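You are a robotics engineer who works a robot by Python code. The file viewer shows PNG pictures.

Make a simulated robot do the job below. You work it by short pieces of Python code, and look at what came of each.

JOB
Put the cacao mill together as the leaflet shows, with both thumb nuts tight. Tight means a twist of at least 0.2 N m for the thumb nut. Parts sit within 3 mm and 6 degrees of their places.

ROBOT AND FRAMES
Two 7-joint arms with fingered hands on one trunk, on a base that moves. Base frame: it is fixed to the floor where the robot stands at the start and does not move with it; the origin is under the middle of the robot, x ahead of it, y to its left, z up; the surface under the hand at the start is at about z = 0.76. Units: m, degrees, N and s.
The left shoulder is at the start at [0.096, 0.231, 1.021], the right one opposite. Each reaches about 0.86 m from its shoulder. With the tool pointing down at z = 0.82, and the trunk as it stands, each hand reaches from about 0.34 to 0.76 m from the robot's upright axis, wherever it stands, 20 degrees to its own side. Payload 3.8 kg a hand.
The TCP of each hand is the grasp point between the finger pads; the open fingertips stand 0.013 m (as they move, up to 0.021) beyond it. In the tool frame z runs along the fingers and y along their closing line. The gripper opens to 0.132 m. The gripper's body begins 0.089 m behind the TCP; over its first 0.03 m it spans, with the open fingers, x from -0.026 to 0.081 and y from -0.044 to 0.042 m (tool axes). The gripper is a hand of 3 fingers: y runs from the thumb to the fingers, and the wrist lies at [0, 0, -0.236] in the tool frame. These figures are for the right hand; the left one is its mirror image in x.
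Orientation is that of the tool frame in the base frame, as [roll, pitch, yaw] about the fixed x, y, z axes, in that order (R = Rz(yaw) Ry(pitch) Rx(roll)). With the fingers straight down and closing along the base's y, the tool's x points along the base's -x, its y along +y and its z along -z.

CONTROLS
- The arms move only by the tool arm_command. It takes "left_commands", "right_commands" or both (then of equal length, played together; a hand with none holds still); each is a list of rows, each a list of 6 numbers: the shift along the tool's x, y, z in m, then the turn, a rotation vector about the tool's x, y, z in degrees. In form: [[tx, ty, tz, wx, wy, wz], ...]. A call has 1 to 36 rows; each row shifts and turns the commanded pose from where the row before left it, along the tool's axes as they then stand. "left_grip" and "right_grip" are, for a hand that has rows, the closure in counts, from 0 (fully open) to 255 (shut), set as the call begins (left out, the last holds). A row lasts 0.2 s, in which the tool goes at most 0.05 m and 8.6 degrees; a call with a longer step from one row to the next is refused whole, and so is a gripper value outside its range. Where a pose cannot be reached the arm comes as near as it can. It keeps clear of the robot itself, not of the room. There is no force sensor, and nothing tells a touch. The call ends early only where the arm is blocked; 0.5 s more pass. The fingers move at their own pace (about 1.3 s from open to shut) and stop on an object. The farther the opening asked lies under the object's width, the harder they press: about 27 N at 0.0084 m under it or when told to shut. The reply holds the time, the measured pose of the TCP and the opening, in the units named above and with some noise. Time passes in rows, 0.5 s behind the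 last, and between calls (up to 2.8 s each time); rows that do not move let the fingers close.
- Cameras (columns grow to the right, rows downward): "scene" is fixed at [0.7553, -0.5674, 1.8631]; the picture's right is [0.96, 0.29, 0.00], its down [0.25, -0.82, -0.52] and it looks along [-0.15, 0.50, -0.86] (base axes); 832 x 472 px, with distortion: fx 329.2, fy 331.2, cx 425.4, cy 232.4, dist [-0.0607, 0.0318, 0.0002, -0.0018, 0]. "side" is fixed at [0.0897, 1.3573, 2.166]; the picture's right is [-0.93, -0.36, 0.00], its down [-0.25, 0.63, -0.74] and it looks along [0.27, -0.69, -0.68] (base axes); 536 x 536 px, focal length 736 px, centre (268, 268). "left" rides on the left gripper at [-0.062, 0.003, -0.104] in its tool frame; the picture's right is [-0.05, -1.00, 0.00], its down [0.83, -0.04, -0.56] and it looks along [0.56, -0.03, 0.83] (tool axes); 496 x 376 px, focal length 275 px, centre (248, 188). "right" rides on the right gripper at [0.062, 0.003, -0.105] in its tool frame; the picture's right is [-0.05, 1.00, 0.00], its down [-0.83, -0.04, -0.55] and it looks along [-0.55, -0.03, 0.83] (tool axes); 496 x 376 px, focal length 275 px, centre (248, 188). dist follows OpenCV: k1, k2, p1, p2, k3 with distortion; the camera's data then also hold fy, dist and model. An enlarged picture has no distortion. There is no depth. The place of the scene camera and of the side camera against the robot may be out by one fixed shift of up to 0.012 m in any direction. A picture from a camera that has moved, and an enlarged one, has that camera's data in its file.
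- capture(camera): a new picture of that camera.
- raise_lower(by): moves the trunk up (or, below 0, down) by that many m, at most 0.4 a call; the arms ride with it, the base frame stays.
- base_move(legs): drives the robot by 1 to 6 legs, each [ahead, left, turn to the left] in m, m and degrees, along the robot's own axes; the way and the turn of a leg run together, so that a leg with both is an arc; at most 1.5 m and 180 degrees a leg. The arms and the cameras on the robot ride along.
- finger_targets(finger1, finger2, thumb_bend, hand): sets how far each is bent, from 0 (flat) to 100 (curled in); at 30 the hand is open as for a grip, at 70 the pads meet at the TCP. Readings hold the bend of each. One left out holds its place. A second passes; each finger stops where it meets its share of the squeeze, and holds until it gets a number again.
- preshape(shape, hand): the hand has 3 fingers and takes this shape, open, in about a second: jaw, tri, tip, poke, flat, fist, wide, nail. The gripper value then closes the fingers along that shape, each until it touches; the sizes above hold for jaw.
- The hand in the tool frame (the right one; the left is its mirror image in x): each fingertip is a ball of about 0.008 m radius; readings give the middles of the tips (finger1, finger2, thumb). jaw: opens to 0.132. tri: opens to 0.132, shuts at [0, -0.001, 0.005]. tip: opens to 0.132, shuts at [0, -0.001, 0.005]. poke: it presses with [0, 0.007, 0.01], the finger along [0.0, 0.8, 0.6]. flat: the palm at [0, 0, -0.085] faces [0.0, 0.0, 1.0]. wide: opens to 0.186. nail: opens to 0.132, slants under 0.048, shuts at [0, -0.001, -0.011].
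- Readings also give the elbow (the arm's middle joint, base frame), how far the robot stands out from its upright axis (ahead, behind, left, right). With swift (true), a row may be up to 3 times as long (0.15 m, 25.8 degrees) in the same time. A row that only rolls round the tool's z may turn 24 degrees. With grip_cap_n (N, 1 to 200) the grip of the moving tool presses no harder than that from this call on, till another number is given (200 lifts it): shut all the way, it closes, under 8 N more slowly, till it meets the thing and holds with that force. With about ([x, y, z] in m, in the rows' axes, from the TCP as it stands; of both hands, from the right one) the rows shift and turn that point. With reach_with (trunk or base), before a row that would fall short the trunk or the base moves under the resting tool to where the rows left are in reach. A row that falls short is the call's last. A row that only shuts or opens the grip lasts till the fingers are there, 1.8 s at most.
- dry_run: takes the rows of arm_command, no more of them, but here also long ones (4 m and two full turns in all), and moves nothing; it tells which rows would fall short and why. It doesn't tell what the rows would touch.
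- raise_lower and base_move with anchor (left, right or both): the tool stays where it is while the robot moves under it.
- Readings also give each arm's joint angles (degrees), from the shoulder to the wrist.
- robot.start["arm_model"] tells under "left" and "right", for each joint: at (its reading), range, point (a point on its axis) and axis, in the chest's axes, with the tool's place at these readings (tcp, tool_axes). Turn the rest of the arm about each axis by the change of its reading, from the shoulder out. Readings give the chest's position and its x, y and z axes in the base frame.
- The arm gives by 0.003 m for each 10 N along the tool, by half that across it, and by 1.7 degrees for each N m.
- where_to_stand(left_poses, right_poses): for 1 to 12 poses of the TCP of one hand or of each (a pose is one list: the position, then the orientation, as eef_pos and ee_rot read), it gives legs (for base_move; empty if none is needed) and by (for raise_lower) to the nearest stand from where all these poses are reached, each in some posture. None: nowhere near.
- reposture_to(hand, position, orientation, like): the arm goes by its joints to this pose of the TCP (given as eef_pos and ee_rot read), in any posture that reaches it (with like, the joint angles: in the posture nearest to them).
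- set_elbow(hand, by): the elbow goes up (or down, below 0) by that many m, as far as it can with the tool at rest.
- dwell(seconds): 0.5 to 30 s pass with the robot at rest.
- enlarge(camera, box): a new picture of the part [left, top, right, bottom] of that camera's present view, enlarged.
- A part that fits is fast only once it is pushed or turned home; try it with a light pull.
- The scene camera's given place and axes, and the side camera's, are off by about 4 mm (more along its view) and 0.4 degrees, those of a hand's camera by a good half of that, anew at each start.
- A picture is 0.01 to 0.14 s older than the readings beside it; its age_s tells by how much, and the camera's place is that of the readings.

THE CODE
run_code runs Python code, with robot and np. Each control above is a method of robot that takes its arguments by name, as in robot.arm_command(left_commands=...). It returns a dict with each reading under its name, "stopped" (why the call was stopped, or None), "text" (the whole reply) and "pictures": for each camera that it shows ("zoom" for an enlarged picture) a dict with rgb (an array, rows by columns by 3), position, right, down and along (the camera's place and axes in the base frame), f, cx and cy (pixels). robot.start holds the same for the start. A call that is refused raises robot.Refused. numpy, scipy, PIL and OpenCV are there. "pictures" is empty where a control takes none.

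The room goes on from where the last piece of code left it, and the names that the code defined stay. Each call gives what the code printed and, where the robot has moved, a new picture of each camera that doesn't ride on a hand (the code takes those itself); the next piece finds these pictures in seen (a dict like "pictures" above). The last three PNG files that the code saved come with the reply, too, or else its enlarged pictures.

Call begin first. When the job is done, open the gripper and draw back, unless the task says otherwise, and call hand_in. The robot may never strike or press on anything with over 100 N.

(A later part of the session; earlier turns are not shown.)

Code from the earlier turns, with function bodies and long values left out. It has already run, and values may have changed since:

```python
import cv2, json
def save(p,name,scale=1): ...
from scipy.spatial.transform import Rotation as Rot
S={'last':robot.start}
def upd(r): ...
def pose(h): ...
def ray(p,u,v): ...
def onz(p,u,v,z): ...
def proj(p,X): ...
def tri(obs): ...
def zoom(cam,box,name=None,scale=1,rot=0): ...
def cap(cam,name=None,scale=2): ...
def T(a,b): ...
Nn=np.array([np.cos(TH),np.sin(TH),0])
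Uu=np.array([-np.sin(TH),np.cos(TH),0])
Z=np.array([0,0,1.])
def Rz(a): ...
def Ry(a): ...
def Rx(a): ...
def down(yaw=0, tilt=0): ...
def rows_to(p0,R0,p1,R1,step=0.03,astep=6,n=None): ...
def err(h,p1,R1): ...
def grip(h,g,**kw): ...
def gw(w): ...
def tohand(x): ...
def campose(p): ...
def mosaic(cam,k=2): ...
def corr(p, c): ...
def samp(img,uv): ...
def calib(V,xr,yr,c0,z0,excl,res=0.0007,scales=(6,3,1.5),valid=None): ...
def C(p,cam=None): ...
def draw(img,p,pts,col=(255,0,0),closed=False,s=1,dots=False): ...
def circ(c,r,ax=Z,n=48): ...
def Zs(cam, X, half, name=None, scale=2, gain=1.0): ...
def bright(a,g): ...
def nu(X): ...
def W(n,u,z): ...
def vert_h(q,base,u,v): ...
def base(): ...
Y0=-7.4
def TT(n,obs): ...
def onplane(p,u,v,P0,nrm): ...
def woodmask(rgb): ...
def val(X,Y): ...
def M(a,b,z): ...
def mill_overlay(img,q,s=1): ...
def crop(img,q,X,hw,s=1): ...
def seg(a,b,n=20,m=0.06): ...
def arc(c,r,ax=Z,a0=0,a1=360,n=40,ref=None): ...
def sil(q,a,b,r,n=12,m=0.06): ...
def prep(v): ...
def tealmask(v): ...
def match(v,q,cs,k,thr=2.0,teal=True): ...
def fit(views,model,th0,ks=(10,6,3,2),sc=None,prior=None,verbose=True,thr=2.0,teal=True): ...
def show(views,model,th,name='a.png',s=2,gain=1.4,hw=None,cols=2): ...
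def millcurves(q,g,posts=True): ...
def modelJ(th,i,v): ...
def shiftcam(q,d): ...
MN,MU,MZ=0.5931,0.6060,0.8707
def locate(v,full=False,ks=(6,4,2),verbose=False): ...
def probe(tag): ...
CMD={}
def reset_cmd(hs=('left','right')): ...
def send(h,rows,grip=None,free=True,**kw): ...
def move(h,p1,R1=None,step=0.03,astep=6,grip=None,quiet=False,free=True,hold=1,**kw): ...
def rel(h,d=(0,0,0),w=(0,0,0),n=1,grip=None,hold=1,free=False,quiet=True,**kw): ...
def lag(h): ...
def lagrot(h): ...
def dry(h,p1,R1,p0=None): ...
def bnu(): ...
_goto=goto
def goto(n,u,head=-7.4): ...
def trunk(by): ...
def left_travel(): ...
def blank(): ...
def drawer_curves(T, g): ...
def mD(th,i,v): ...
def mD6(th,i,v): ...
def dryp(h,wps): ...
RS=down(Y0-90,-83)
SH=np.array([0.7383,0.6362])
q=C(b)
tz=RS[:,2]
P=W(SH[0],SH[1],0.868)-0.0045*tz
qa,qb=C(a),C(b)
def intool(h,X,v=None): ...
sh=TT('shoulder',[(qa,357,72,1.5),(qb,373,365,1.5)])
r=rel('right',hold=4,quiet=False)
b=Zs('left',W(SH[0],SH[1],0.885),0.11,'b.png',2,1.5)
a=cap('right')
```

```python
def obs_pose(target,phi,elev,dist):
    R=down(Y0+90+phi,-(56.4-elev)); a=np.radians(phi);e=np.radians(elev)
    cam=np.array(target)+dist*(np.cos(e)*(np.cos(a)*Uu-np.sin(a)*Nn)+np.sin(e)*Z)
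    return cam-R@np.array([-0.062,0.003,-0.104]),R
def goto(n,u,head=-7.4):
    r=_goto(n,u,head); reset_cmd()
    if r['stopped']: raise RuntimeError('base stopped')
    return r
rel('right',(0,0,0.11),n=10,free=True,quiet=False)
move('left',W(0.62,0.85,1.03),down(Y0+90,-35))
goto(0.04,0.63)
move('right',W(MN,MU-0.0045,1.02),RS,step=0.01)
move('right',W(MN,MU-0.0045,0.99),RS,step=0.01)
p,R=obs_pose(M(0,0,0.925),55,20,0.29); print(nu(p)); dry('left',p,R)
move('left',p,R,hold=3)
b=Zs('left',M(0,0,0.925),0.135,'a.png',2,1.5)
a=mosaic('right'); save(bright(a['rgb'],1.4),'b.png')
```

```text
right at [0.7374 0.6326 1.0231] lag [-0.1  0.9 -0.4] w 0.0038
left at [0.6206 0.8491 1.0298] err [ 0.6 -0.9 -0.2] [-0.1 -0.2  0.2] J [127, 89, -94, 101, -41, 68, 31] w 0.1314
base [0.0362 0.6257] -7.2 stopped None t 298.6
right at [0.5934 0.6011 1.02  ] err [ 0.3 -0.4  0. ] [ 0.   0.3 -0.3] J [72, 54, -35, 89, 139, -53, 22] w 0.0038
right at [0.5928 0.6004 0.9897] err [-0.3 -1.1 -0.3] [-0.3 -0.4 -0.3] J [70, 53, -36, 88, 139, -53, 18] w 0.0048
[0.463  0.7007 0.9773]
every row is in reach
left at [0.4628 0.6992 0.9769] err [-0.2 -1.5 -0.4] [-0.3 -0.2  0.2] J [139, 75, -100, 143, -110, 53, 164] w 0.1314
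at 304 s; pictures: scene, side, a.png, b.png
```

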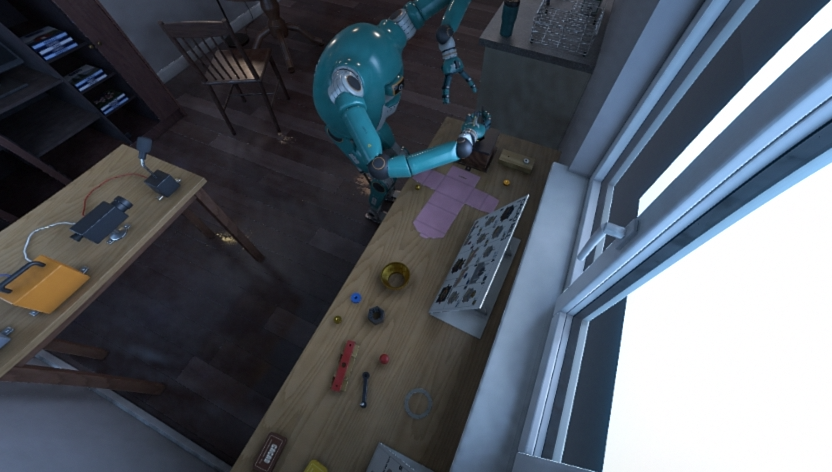

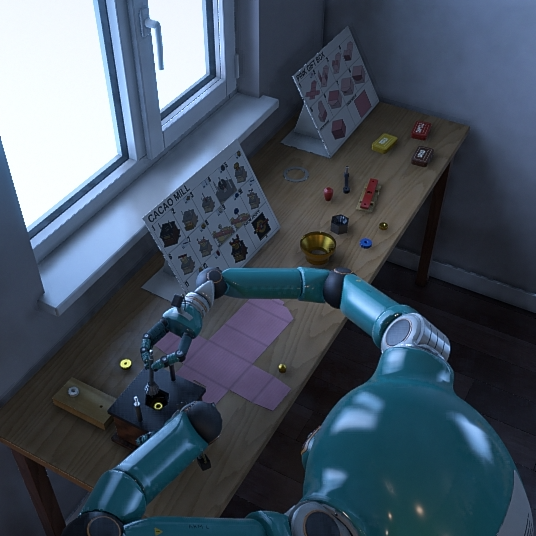

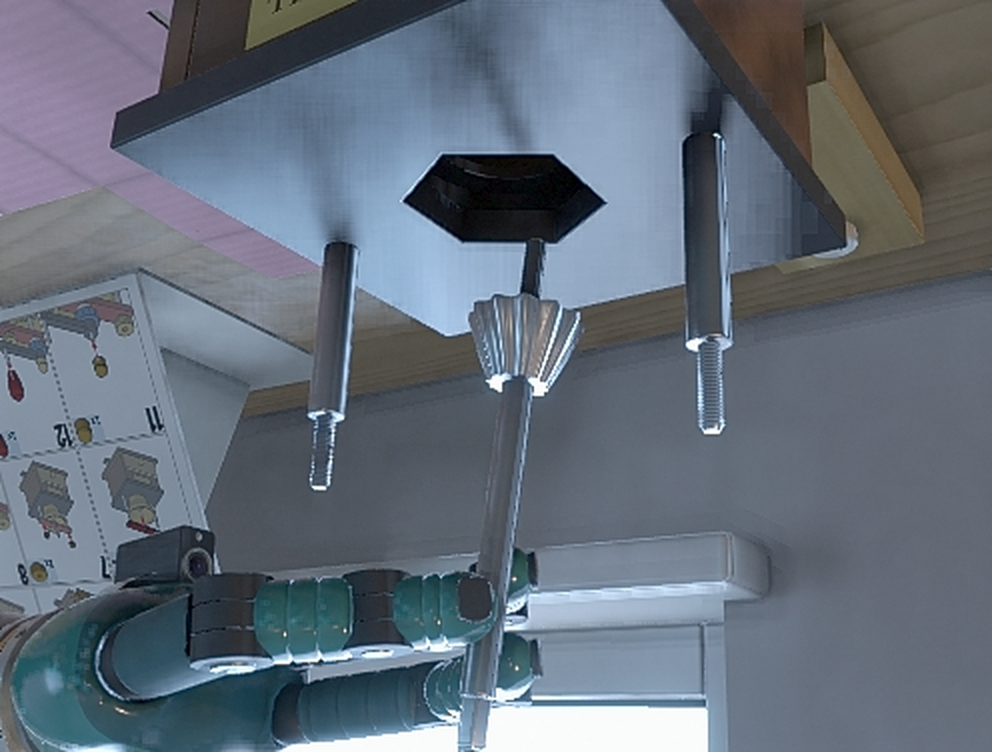

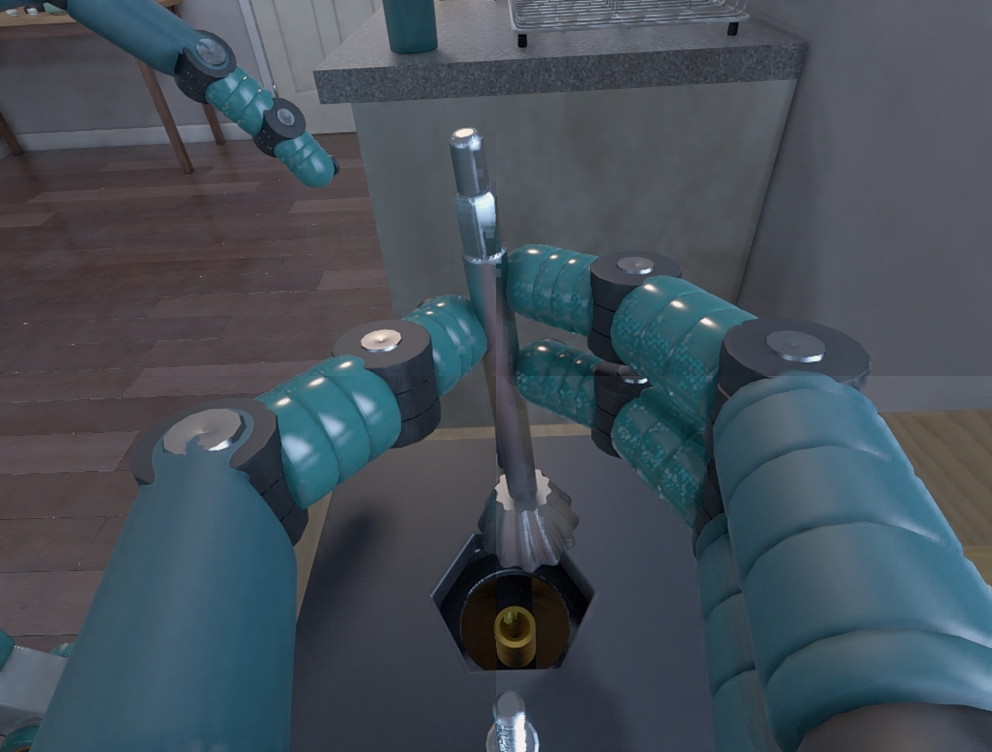

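```python
def axisv(tn,tu): v=W(tn,tu,1.0); return v/np.linalg.norm(v)
def shaft_curves(q,th,pin=True):
    g=W(*th[:3]); ax=axisv(th[3],th[4])   # g: shoulder
    cs=sil(q,g-ax*0.080,g-ax*0.042,0.0045,16)+sil(q,g-ax*0.006,g-ax*0.001,0.0045,4)+sil(q,g+ax*0.014,g+ax*0.020,0.003,5)
    if pin: cs+=sil(q,g-ax*0.122,g-ax*0.111,0.003,8)
    return cs
def mS(th,i,v): return v['q'],shaft_curves(v['q'],th,v['cam']=='left')
def loc(v,verbose=False,**kw):
    v['q'],d=locate(v,**kw); v['d']=d
    if verbose: print(v['cam'],'cam shift',np.round(d[:3]*1000,1))
    return v
loc(a,True);loc(b,True)
sh=TT('shoulder',[(a['q'],485,255,1),(b['q'],478,699,2)])
ct=TT('cone top',[(a['q'],522,489,1),(b['q'],517,384,2)])
ax=(sh-ct)/np.linalg.norm(sh-ct); t0=np.r_[nu(sh),nu(ax)[:2]]
tS=fit([a,b],mS,t0,ks=(5,3,2),prior=[.003,.003,.0002,.05,.05])
def rep(t):
    g=W(*t[:3]);ax=axisv(t[3],t[4]); tip=nu(g-ax*0.1255)
    print('shoulder',t[:3],'tilt deg',np.degrees(t[3:5]),'pin tip off mm',(tip[:2]-[MN,MU])*1000,'z',tip[2]); return tip,ax
rep(tS)
print('pin tip seen',nu(onplane(b['q'],536/2,240/2,W(*tS[:3])-axisv(*tS[3:5])*0.125,b['q']['along'])))
show([a,b],mS,tS,s=1.5,hw=380)
```

```text
right cam shift [ 0.3  1.7 -1.7]
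left cam shift [-0.5 -0.  -1.1]
shoulder [0.5916 0.6047 1.0082] [0.89 0.89]
cone top [0.5968 0.6105 0.9261] [0.31 0.31]
fit: n [40, 48] med px [0.25, 0.28]
shoulder [0.5912 0.6051 1.0082] tilt deg [-4.1628 -3.6295] pin tip off mm [7.1264 6.9895] z 0.8832324013473329
pin tip seen [0.5995 0.6133 0.8817]
at 304 s; pictures: a.png
```

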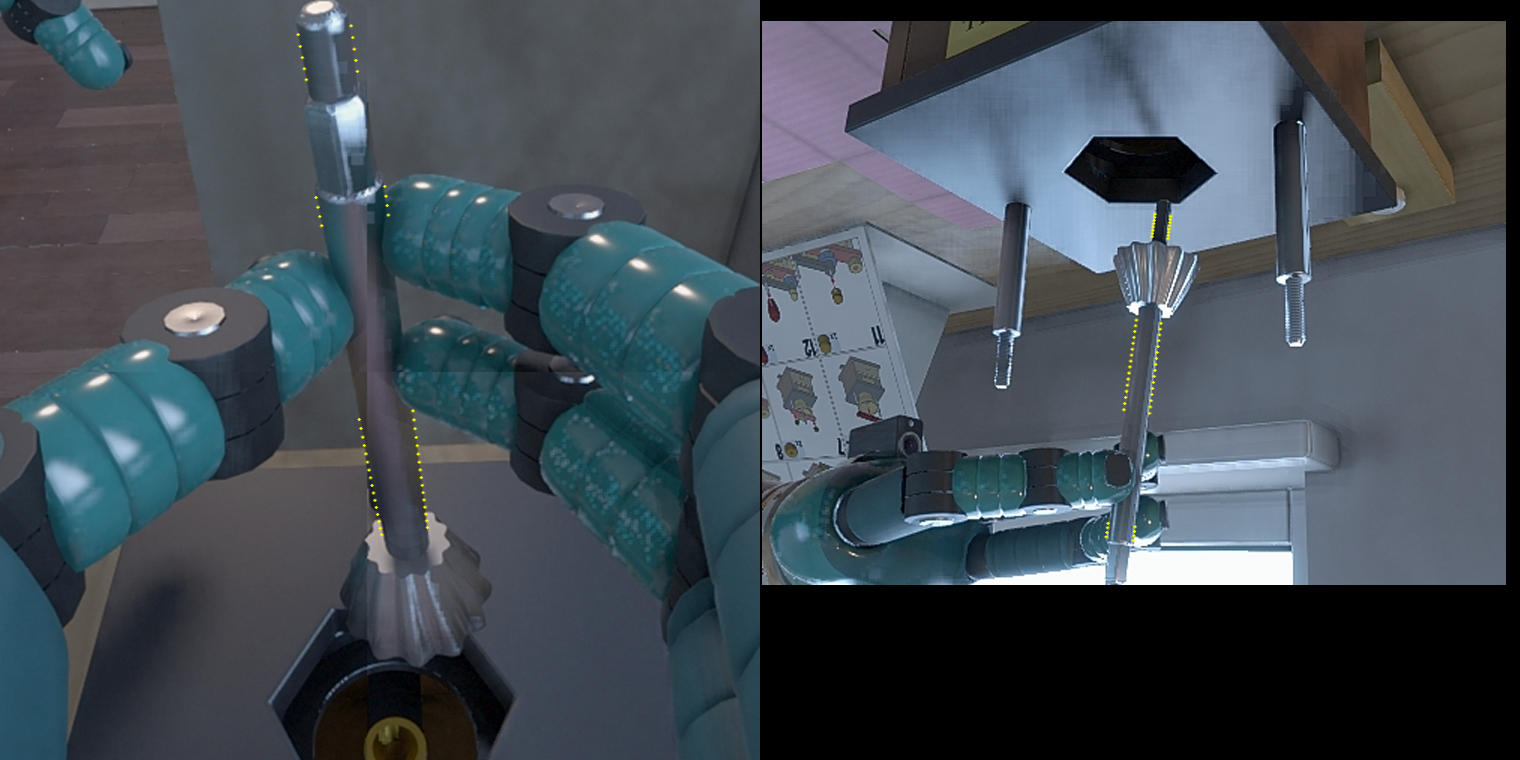

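```python
def rot_to(a,b):
    v=np.cross(a,b); s=np.linalg.norm(v); return Rot.from_rotvec(v/(s+1e-12)*np.arctan2(s,a@b)).as_matrix()
def align(h,X,Rc,Xt,n=4,uselag=0.6,free=True):
    # move the tool so that part point X goes to Xt while turning by Rc
    p,R=pose(h); pc,Rcm,_=CMD[h]
    p1=Xt+Rc@(p-X)                     # where the actual TCP should go
    p1=p1+(1-uselag)*(pc-p)
    return send(h,rows_to(pc,Rcm,p1,Rc@Rcm,n=n)+[[0.]*6]*2,None,False)
def meas_shaft(t,ks=(9,5,3,2),pin=True):
    a=loc(mosaic('right')); b=loc(Zs('left',M(0,0,0.915),0.135))
    f=mS if pin else (lambda th,i,v:(v['q'],shaft_curves(v['q'],th,False)))
    t=fit([a,b],f,t,ks=ks,prior=[.003,.003,.0002,.05,.05]); return t,a,b
tip,ax=rep(tS)
align('right',W(*tip),rot_to(ax,Z),M(0,0,0.880),n=6)
tS,a,b=meas_shaft(np.array([MN,MU,0.880+0.1255,0,0]),ks=(14,9,5,3,2)); tip,ax=rep(tS); print(lag('right'),S['last']['right_width'])
show([a,b],mS,tS,s=1.5,hw=380)
```

```text
shoulder [0.5912 0.6051 1.0082] tilt deg [-4.1628 -3.6295] pin tip off mm [7.1264 6.9895] z 0.8832324013473329
fit: n [36, 48] med px [0.89, 0.25]
shoulder [0.5927 0.6045 1.0055] tilt deg [ 1.1407 -1.9176] pin tip off mm [-2.9366  2.7002] z 0.8800949844405777
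[-0.4018 -0.7634 -0.7   ] 0.0043
at 306 s; pictures: scene, side, a.png
```

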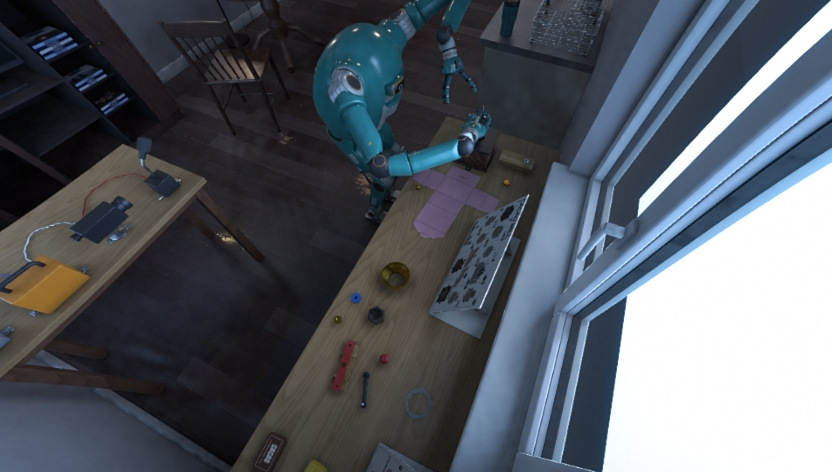

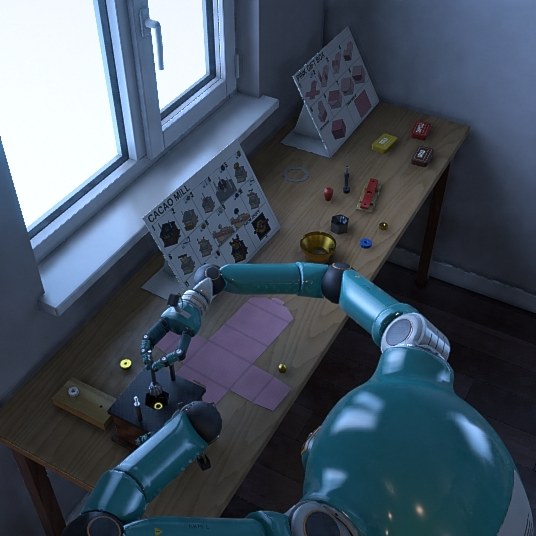

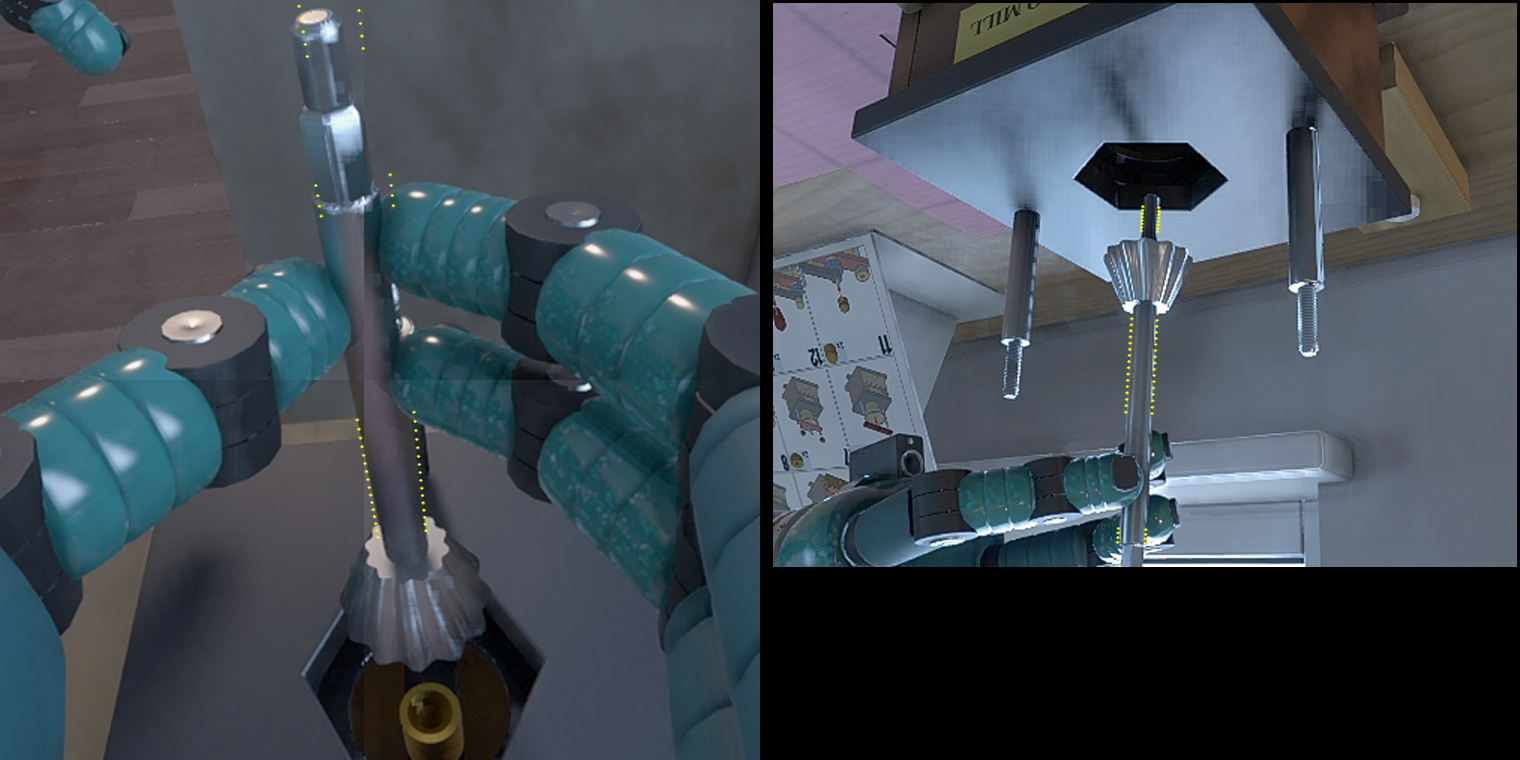

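```python
def mosaic(cam,k=2):
    W_,H=496,376; out=np.zeros((H*k,W_*k,3),np.uint8); first=None; full=cap(cam)['rgb'].astype(np.float32)
    for i in range(k):
        for j in range(k):
            bx=[j*W_//k,i*H//k,(j+1)*W_//k,(i+1)*H//k]; q=zoom(cam,bx); t=q['rgb'].astype(np.float32)
            f=full[bx[1]:bx[3],bx[0]:bx[2]]; s=cv2.resize(t,(f.shape[1],f.shape[0]),interpolation=cv2.INTER_AREA)
            g=(cv2.GaussianBlur(f,(0,0),8)+2)/(cv2.GaussianBlur(s,(0,0),8)+2)
            out[i*H:(i+1)*H,j*W_:(j+1)*W_]=np.clip(t*cv2.resize(g,(W_,H)),0,255)
            if first is None: first=q
    p=dict(first); p['rgb']=out; p['cam']=cam; p['tcp']=pose(cam)
    return p
tS,a,b=meas_shaft(np.array([MN-0.0008,MU-0.0005,0.880+0.1255,0,0]),ks=(7,5,3,2)); tip,ax=rep(tS); print(a['d'][:3]*1000,b['d'][:3]*1000)
show([a,b],mS,tS,s=1.5,hw=380)
```

```text
fit: n [34, 48] med px [0.65, 0.14]
shoulder [0.5922 0.6049 1.0055] tilt deg [-1.7968  0.226 ] pin tip off mm [ 2.9878 -1.5572] z 0.8800626293984534
[ 1.201   0.9362 -0.3324] [-0.5221 -0.2505 -1.2305]
at 306 s; pictures: a.png
```

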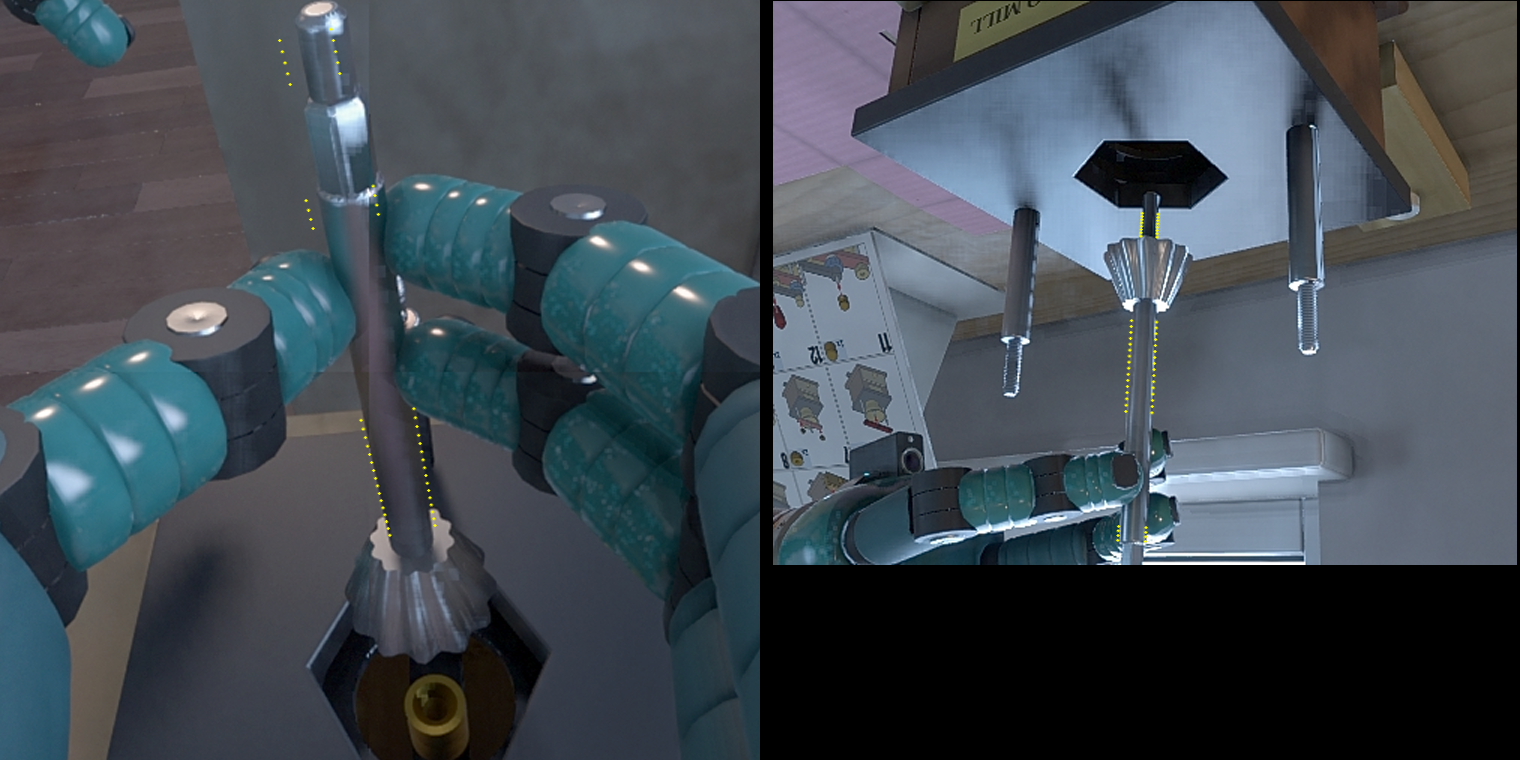

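```python
def same(v,ref):
    v['d']=ref['d']; v['q']=shiftcam(C(v),ref['d']); return v
a2=zoom('right',[100,110,400,338]); a2['cam']='right'; same(a2,a)
img=cv2.resize(bright(a2['rgb'],1.4),None,fx=2,fy=2,interpolation=cv2.INTER_CUBIC)
draw(img,a2['q'],[M(0,0,0.8455),M(0,0,1.03)],(255,0,0),s=2); draw(img,a2['q'],circ(M(0,0,0.8455),0.0075),(255,0,0),s=2); mill_overlay(img,a2['q'],2)
save(img,'a.png')
img=cv2.resize(bright(b['rgb'],1.4),None,fx=2,fy=2,interpolation=cv2.INTER_CUBIC)
draw(img,b['q'],[M(0,0,0.8455),M(0,0,1.03)],(255,0,0),s=2); mill_overlay(img,b['q'],2)
save(img,'b.png')
```

```text
at 306 s; pictures: a.png, b.png
```

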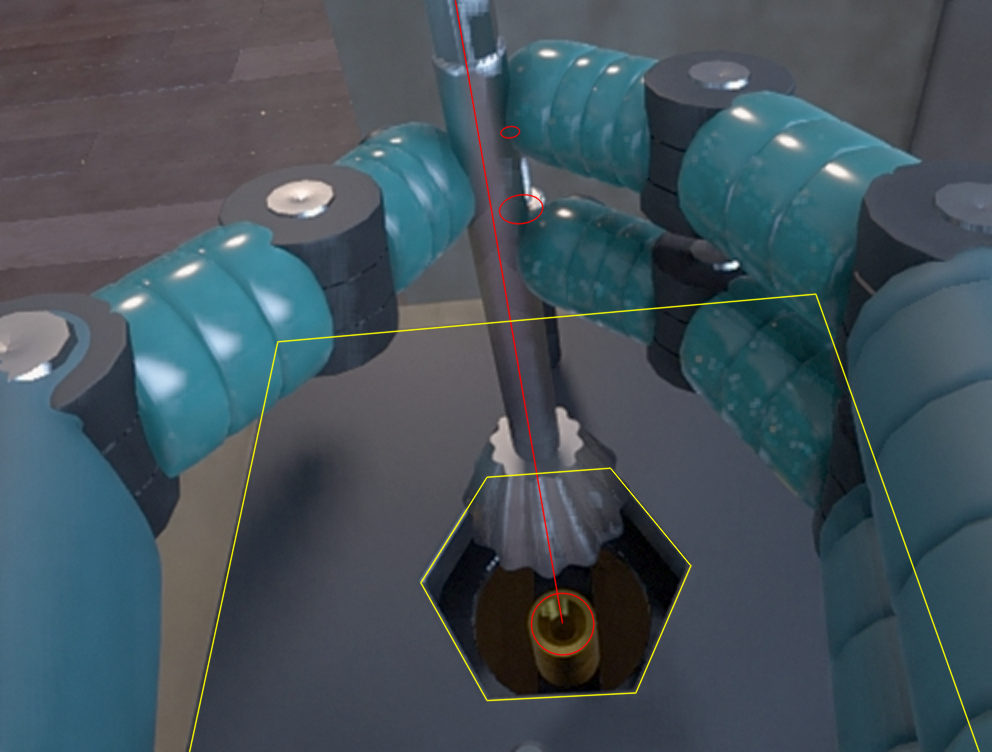

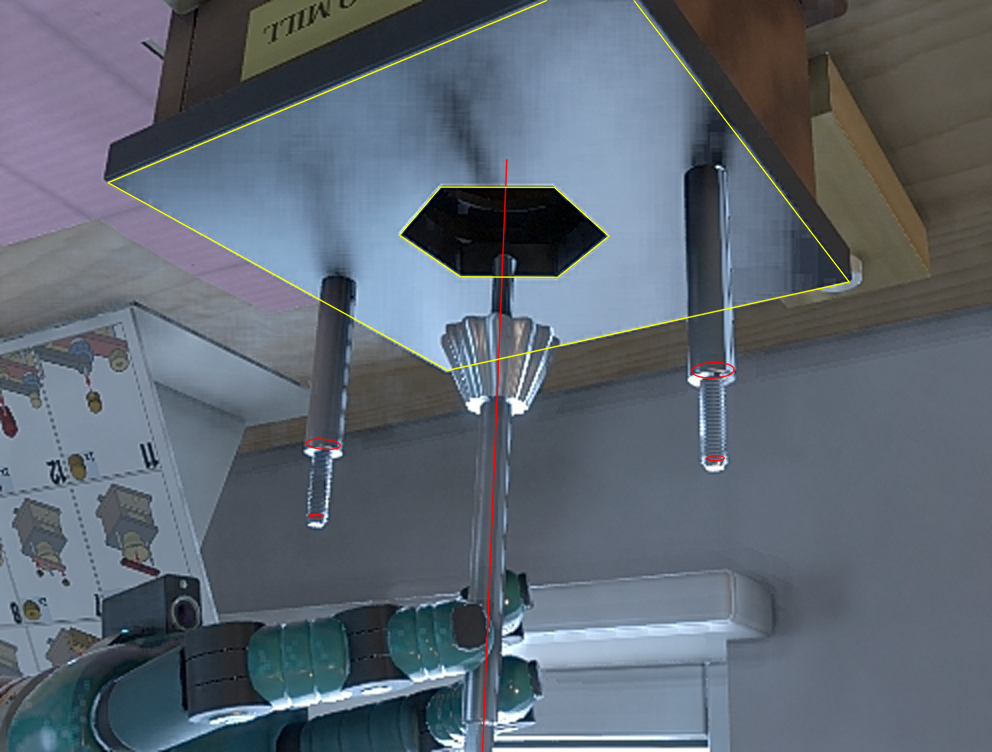

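```python
ZS,ZTOP=0.9262,0.949
def mill_overlay(img,q,s=1):
    draw(img,q,[M(-.0768,-.0768,MZ),M(.0768,-.0768,MZ),M(.0768,.0768,MZ),M(-.0768,.0768,MZ)],(255,255,0),True,s)
def view(cam,X,half,name=None,lines=(),gain=1.4,s=2,full=True):
    v=Zs(cam,X,half)
    if full:
        f=cap(cam); f['cam']=cam; f['rgb']=cv2.resize(f['rgb'],None,fx=1,fy=1); loc(f,ks=(4,3,2)); same(v,f)
    else: loc(v)
    img=cv2.resize(bright(v['rgb'],gain),None,fx=s,fy=s,interpolation=cv2.INTER_CUBIC)
    for l in lines: draw(img,v['q'],l,(255,0,0),s=s)
    mill_overlay(img,v['q'],s); v['img']=img
    if name: save(img,name)
    return v
AX=[[M(0,0,0.8455),M(0,0,1.03)]]
rel('right',(0,0,-0.030),n=8,quiet=False)
a=view('right',M(0,0,0.91),0.085,None,AX,s=1.5); b=view('left',M(0,0,0.915),0.10,None,AX,s=1.5)
save(np.hstack([a['img'],b['img']]),'a.png')
```

```text
right at [0.593  0.5986 0.9573] lag [-0.6 -1.8  0.1] w 0.0043
at 308 s; pictures: scene, side, a.png
```

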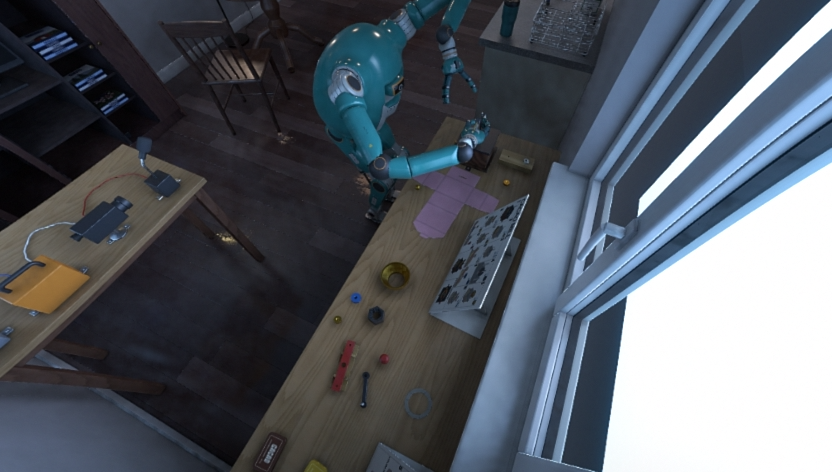

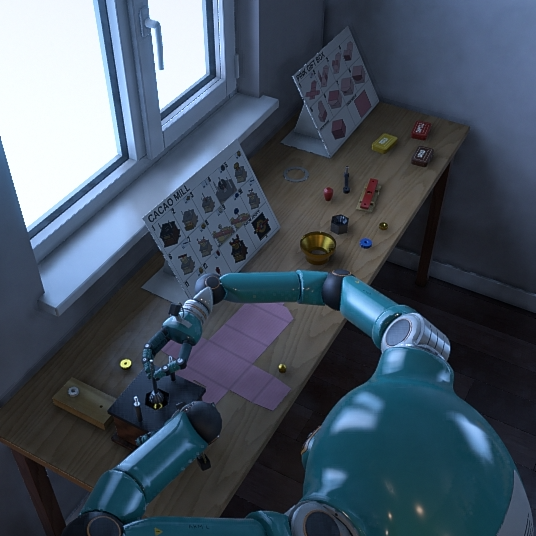

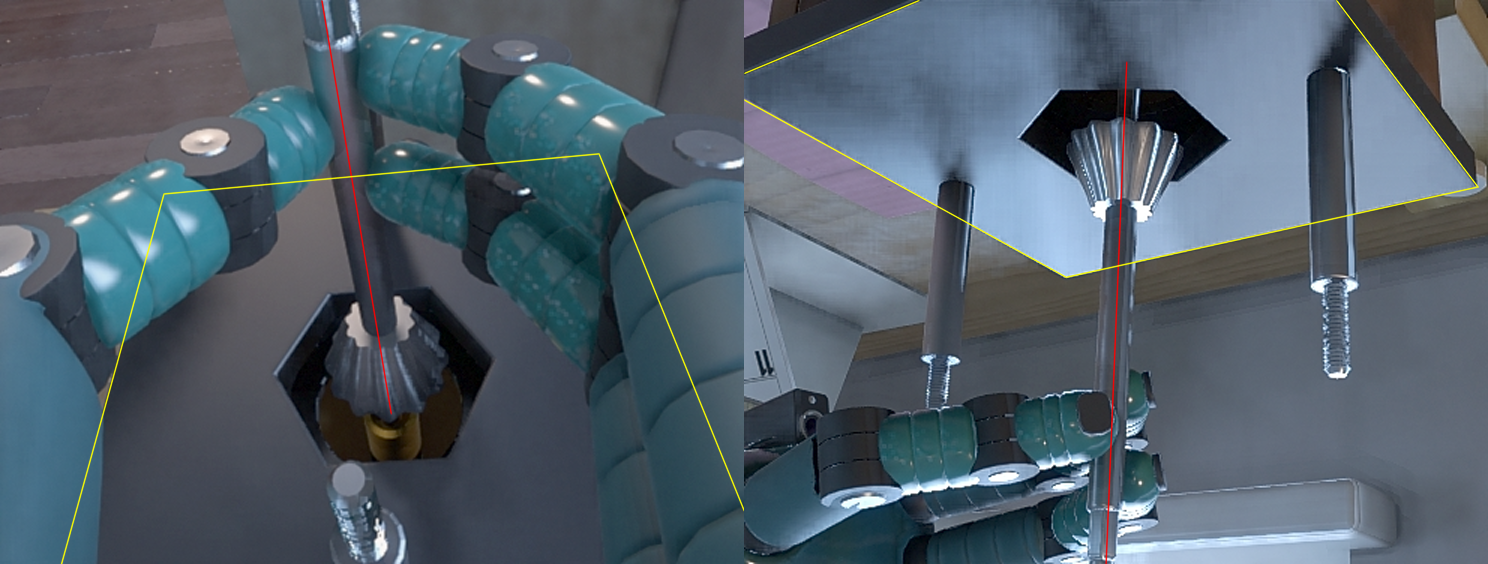

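```python
rel('right',(0,-0.0008,-0.001),(-0.9,0,0),n=2,quiet=False)
ims=[]
for i in range(3):
    rel('right',(0,0,-0.005),n=4,quiet=False)
    b=view('left',M(0,0,0.905),0.10,None,AX,s=1); ims.append(b['img'])
    if lag('right')[2]>2.5: break
a=view('right',M(0,0,0.90),0.085,None,AX,s=1); ims.append(a['img'])
while len(ims)<4: ims.append(ims[-1])
save(np.vstack([np.hstack(ims[:2]),np.hstack(ims[2:])]),'a.png')
```

```text
right at [0.5934 0.598  0.9566] lag [-0.2 -1.6  0.4] w 0.0043
right at [0.5929 0.5991 0.951 ] lag [-0.7 -0.5 -0.2] w 0.0043
right at [0.595  0.6005 0.9472] lag [1.4 1.  1. ] w 0.0043
right at [0.5934 0.6001 0.941 ] lag [-0.2  0.6 -0.2] w 0.0042
at 312 s; pictures: scene, side, a.png
```

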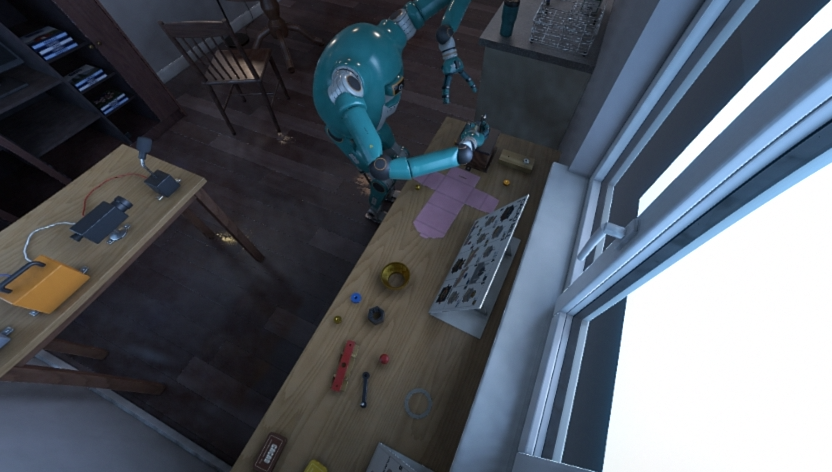

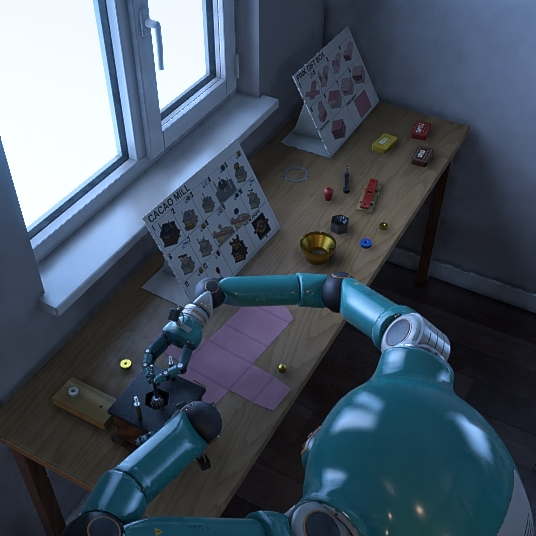

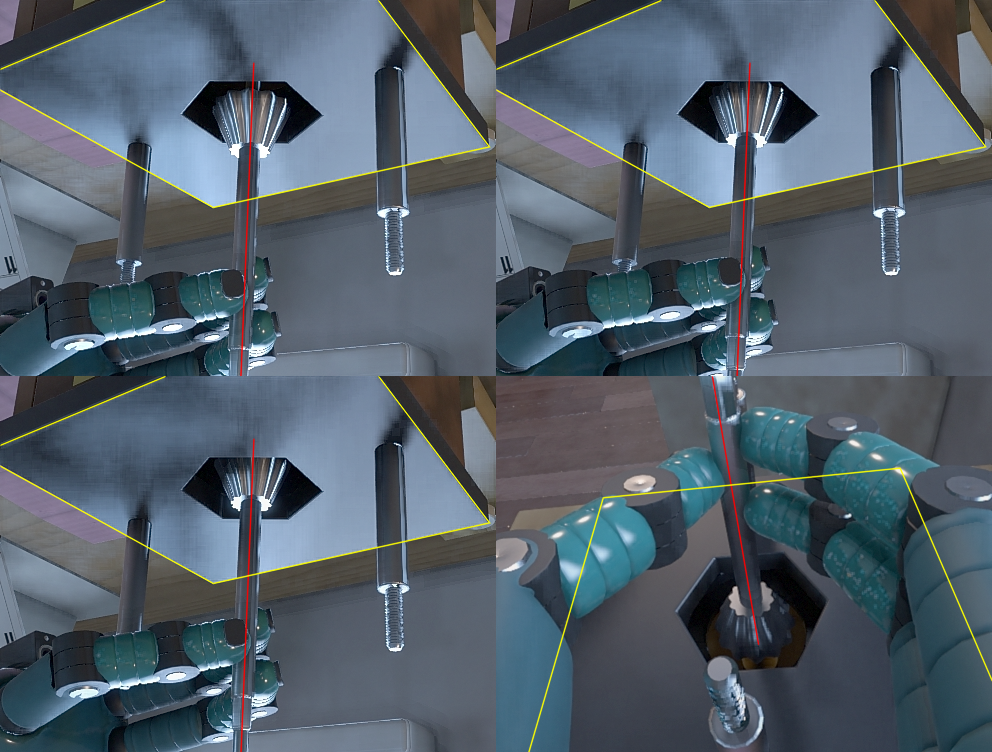

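```python
ims=[]
for d in [0.005,0.004,0.003,0.002]:
    rel('right',(0,0,-d),n=3,quiet=False)
    b=view('left',M(0,0,0.905),0.10,None,AX,s=1); ims.append(b['img'])
    if lag('right')[2]>2.0: break
while len(ims)<4: ims.append(ims[-1])
save(np.vstack([np.hstack(ims[:2]),np.hstack(ims[2:])]),'a.png')
a=view('right',M(0,0,0.90),0.085,'b.png',AX,s=1.5)
```

```text
right at [0.5933 0.5995 0.9355] lag [-0.3 -0.  -0.7] w 0.0041
right at [0.5927 0.5993 0.9353] lag [-0.9 -0.2  3.1] w 0.0041
at 314 s; pictures: scene, side, a.png, b.png
```

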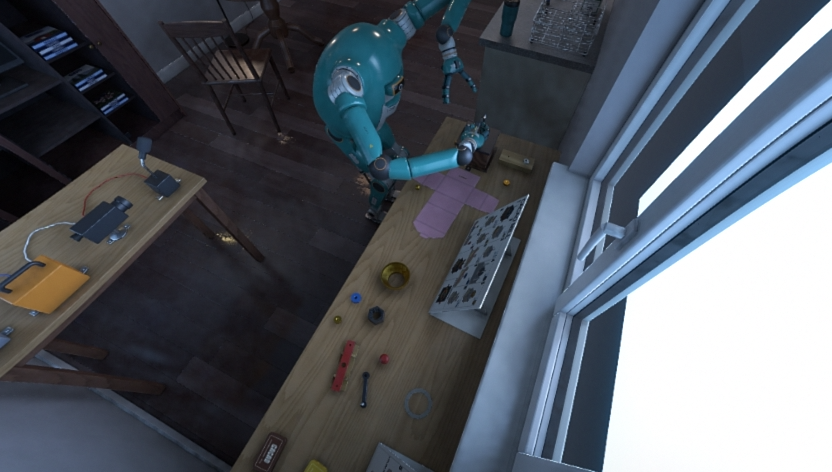

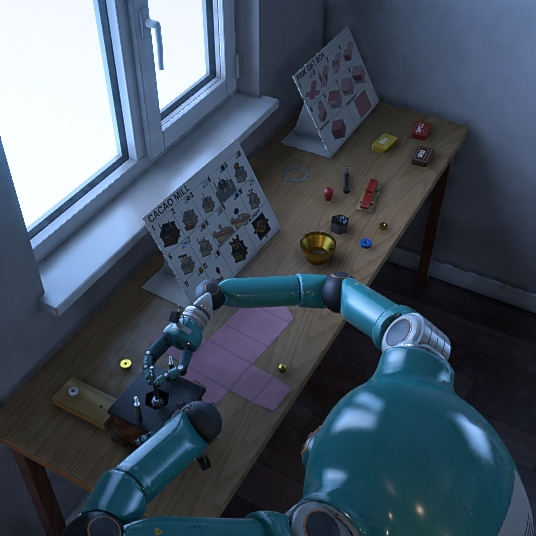

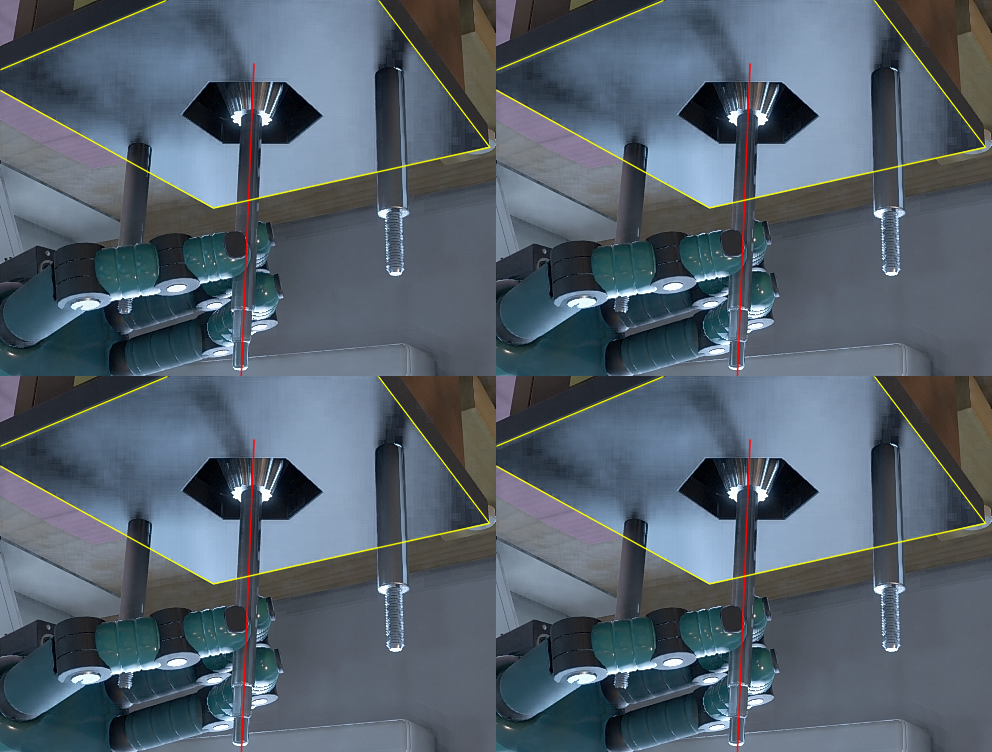

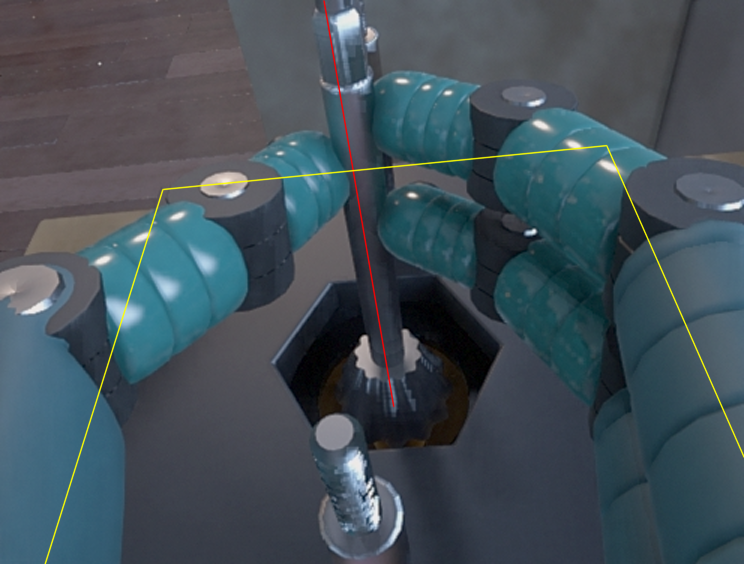

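```python
rel('right',(0,0,0.002),n=2)
grip('right',gw(0.035)); rel('right',hold=3)
rel('right',(0,0,0.07),n=8,free=True,quiet=False)
b=view('left',M(0,0,0.92),0.085,'a.png',[],s=2)
a=view('right',M(0,0,0.86),0.035,'b.png',[circ(M(0,0,0.8455),0.0075)],s=2,gain=2)
```

```text
right at [0.593  0.5994 1.0039] lag [-0.4 -0.1 -0.2] w 0.0358
at 319 s; pictures: scene, side, a.png, b.png
```

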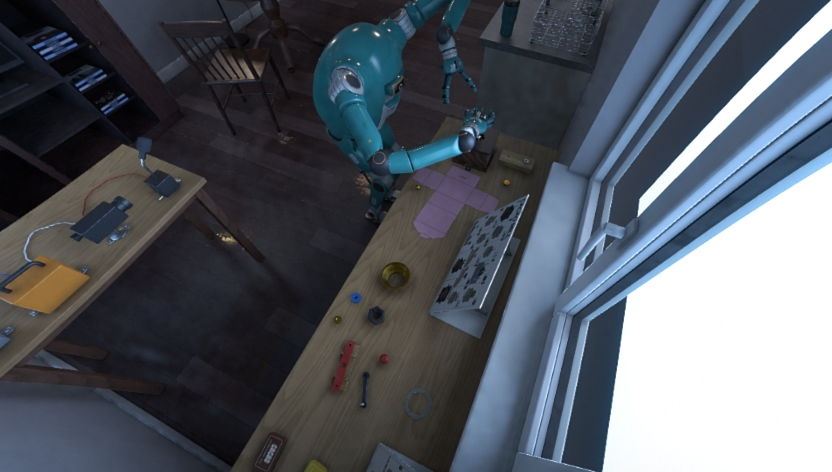

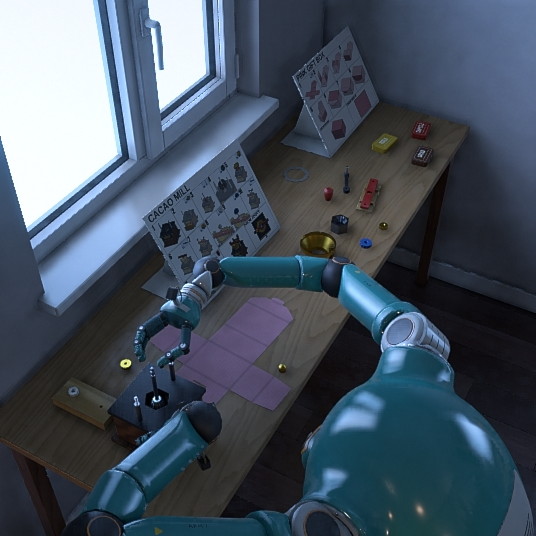

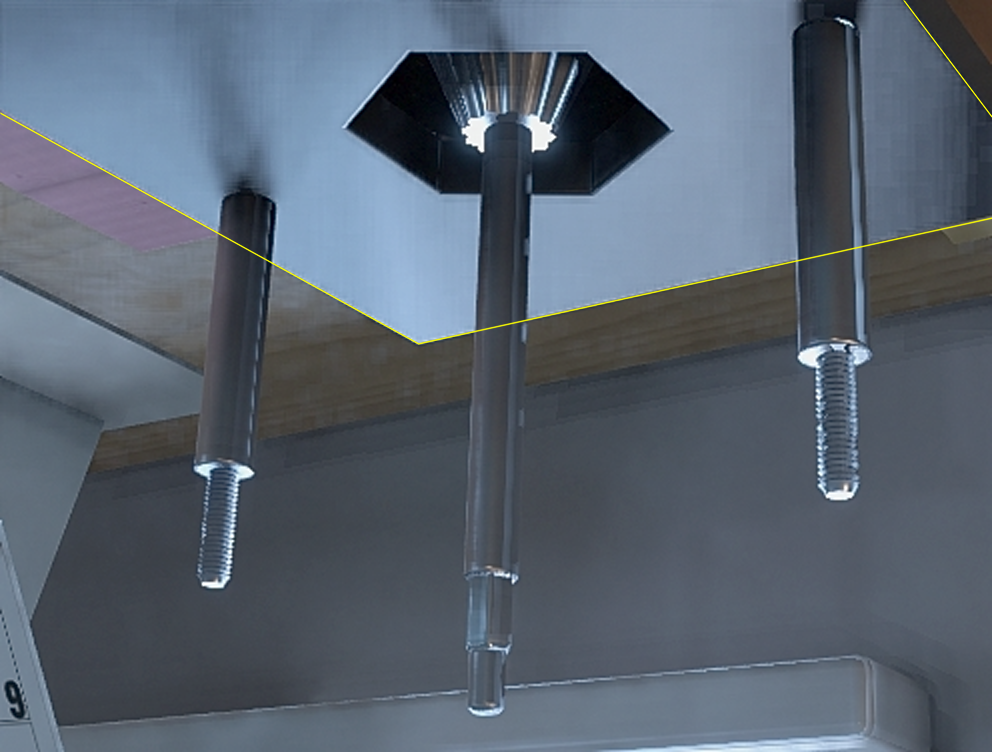

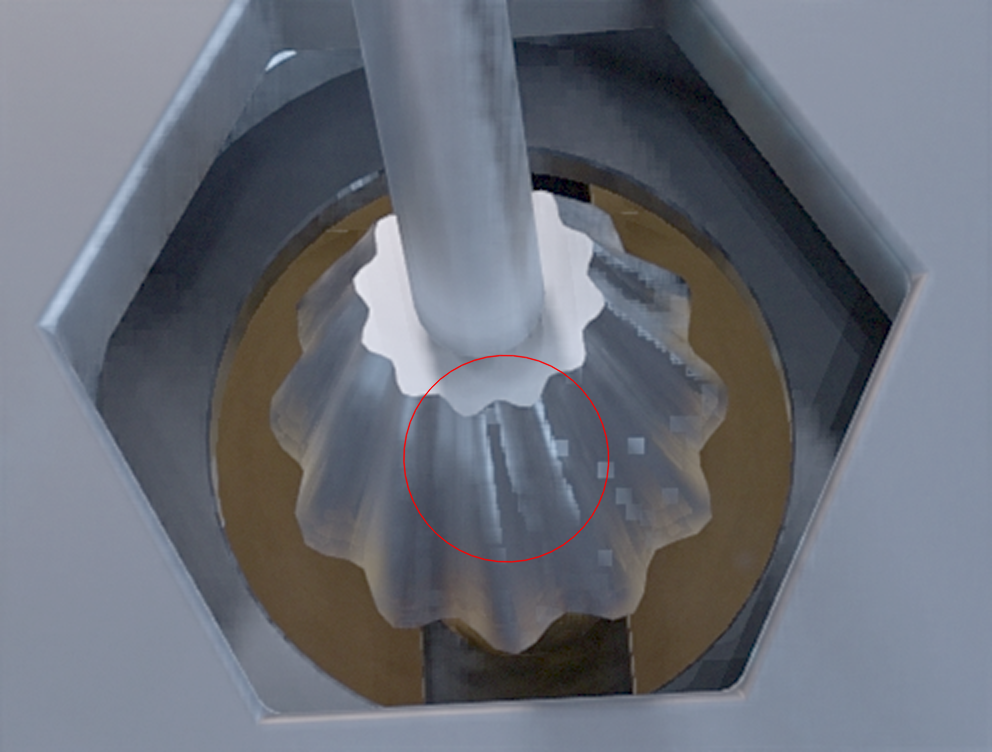

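```python
def onaxis(q,u,v,P0=None):
    P0=M(0,0,0) if P0 is None else P0
    o,d=ray(q,u,v); t=((P0-o)[:2]@d[:2])/(d[:2]@d[:2]); P=o+d*t; return nu(P)-[MN,MU,0]
for n,u,v in [('cone top',508,132),('shoulder',491,575),('hex top',488,648),('tip',486,712)]: print(n,onaxis(b['q'],u/2,v/2))
for n,u,v,s in [('L sh',835,354,1),('L top',838,494,1),('R sh',223,469,-1),('R top',213,583,-1)]: print(n,onaxis(b['q'],u/2,v/2,M(0,s*0.062,0)))
print('cone top',onaxis(a['q'],479/2,295/2),'cone bottom',onaxis(a['q'],498/2,420/2))
move('right',W(0.55,0.50,1.08),RS)
move('right',W(0.55,0.42,1.10),down(Y0-90,-10))
move('right',W(0.56,0.25,1.02),down(Y0-30,10))
r=move('right',W(0.60,0.16,0.96),down(Y0-25,25),hold=3)
lf=mosaic('right'); save(np.ascontiguousarray(np.rot90(bright(lf['rgb'],1.3),2)),'a.png')
```

```text
cone top [0.0001 0.0001 0.8712]
shoulder [0.0002 0.0002 0.9535]
hex top [0.0002 0.0002 0.9657]
tip [0.0002 0.0003 0.9761]
L sh [0.     0.062  0.9259]
L top [-0.      0.0619  0.948 ]
R sh [-0.0001 -0.0621  0.9262]
R top [-0.     -0.062   0.9483]
cone top [0.0001 0.     0.8726] cone bottom [-0.0001 -0.      0.8521]
right at [0.5501 0.4984 1.0796] err [ 0.1 -1.6 -0.4] [0.1 0.  0.3] J [62, 67, -19, 96, 145, -63, 26] w 0.0358
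right at [0.5521 0.4195 1.1009] err [ 2.1 -0.5  0.9] [-0.1  0.2  0.2] J [113, 69, -53, 87, 109, -108, 52] w 0.0358
right at [0.5605 0.2495 1.0201] err [ 0.5 -0.5  0.1] [-0.4 -0.   0.2] J [101, 88, -58, 98, 93, -98, -25] w 0.0358
right at [0.6022 0.159  0.9611] err [ 2.2 -1.   1.1] [-0.   0.3  0.3] J [89, 97, -59, 99, 81, -75, -36] w 0.0358
at 328 s; pictures: scene, side, a.png
```

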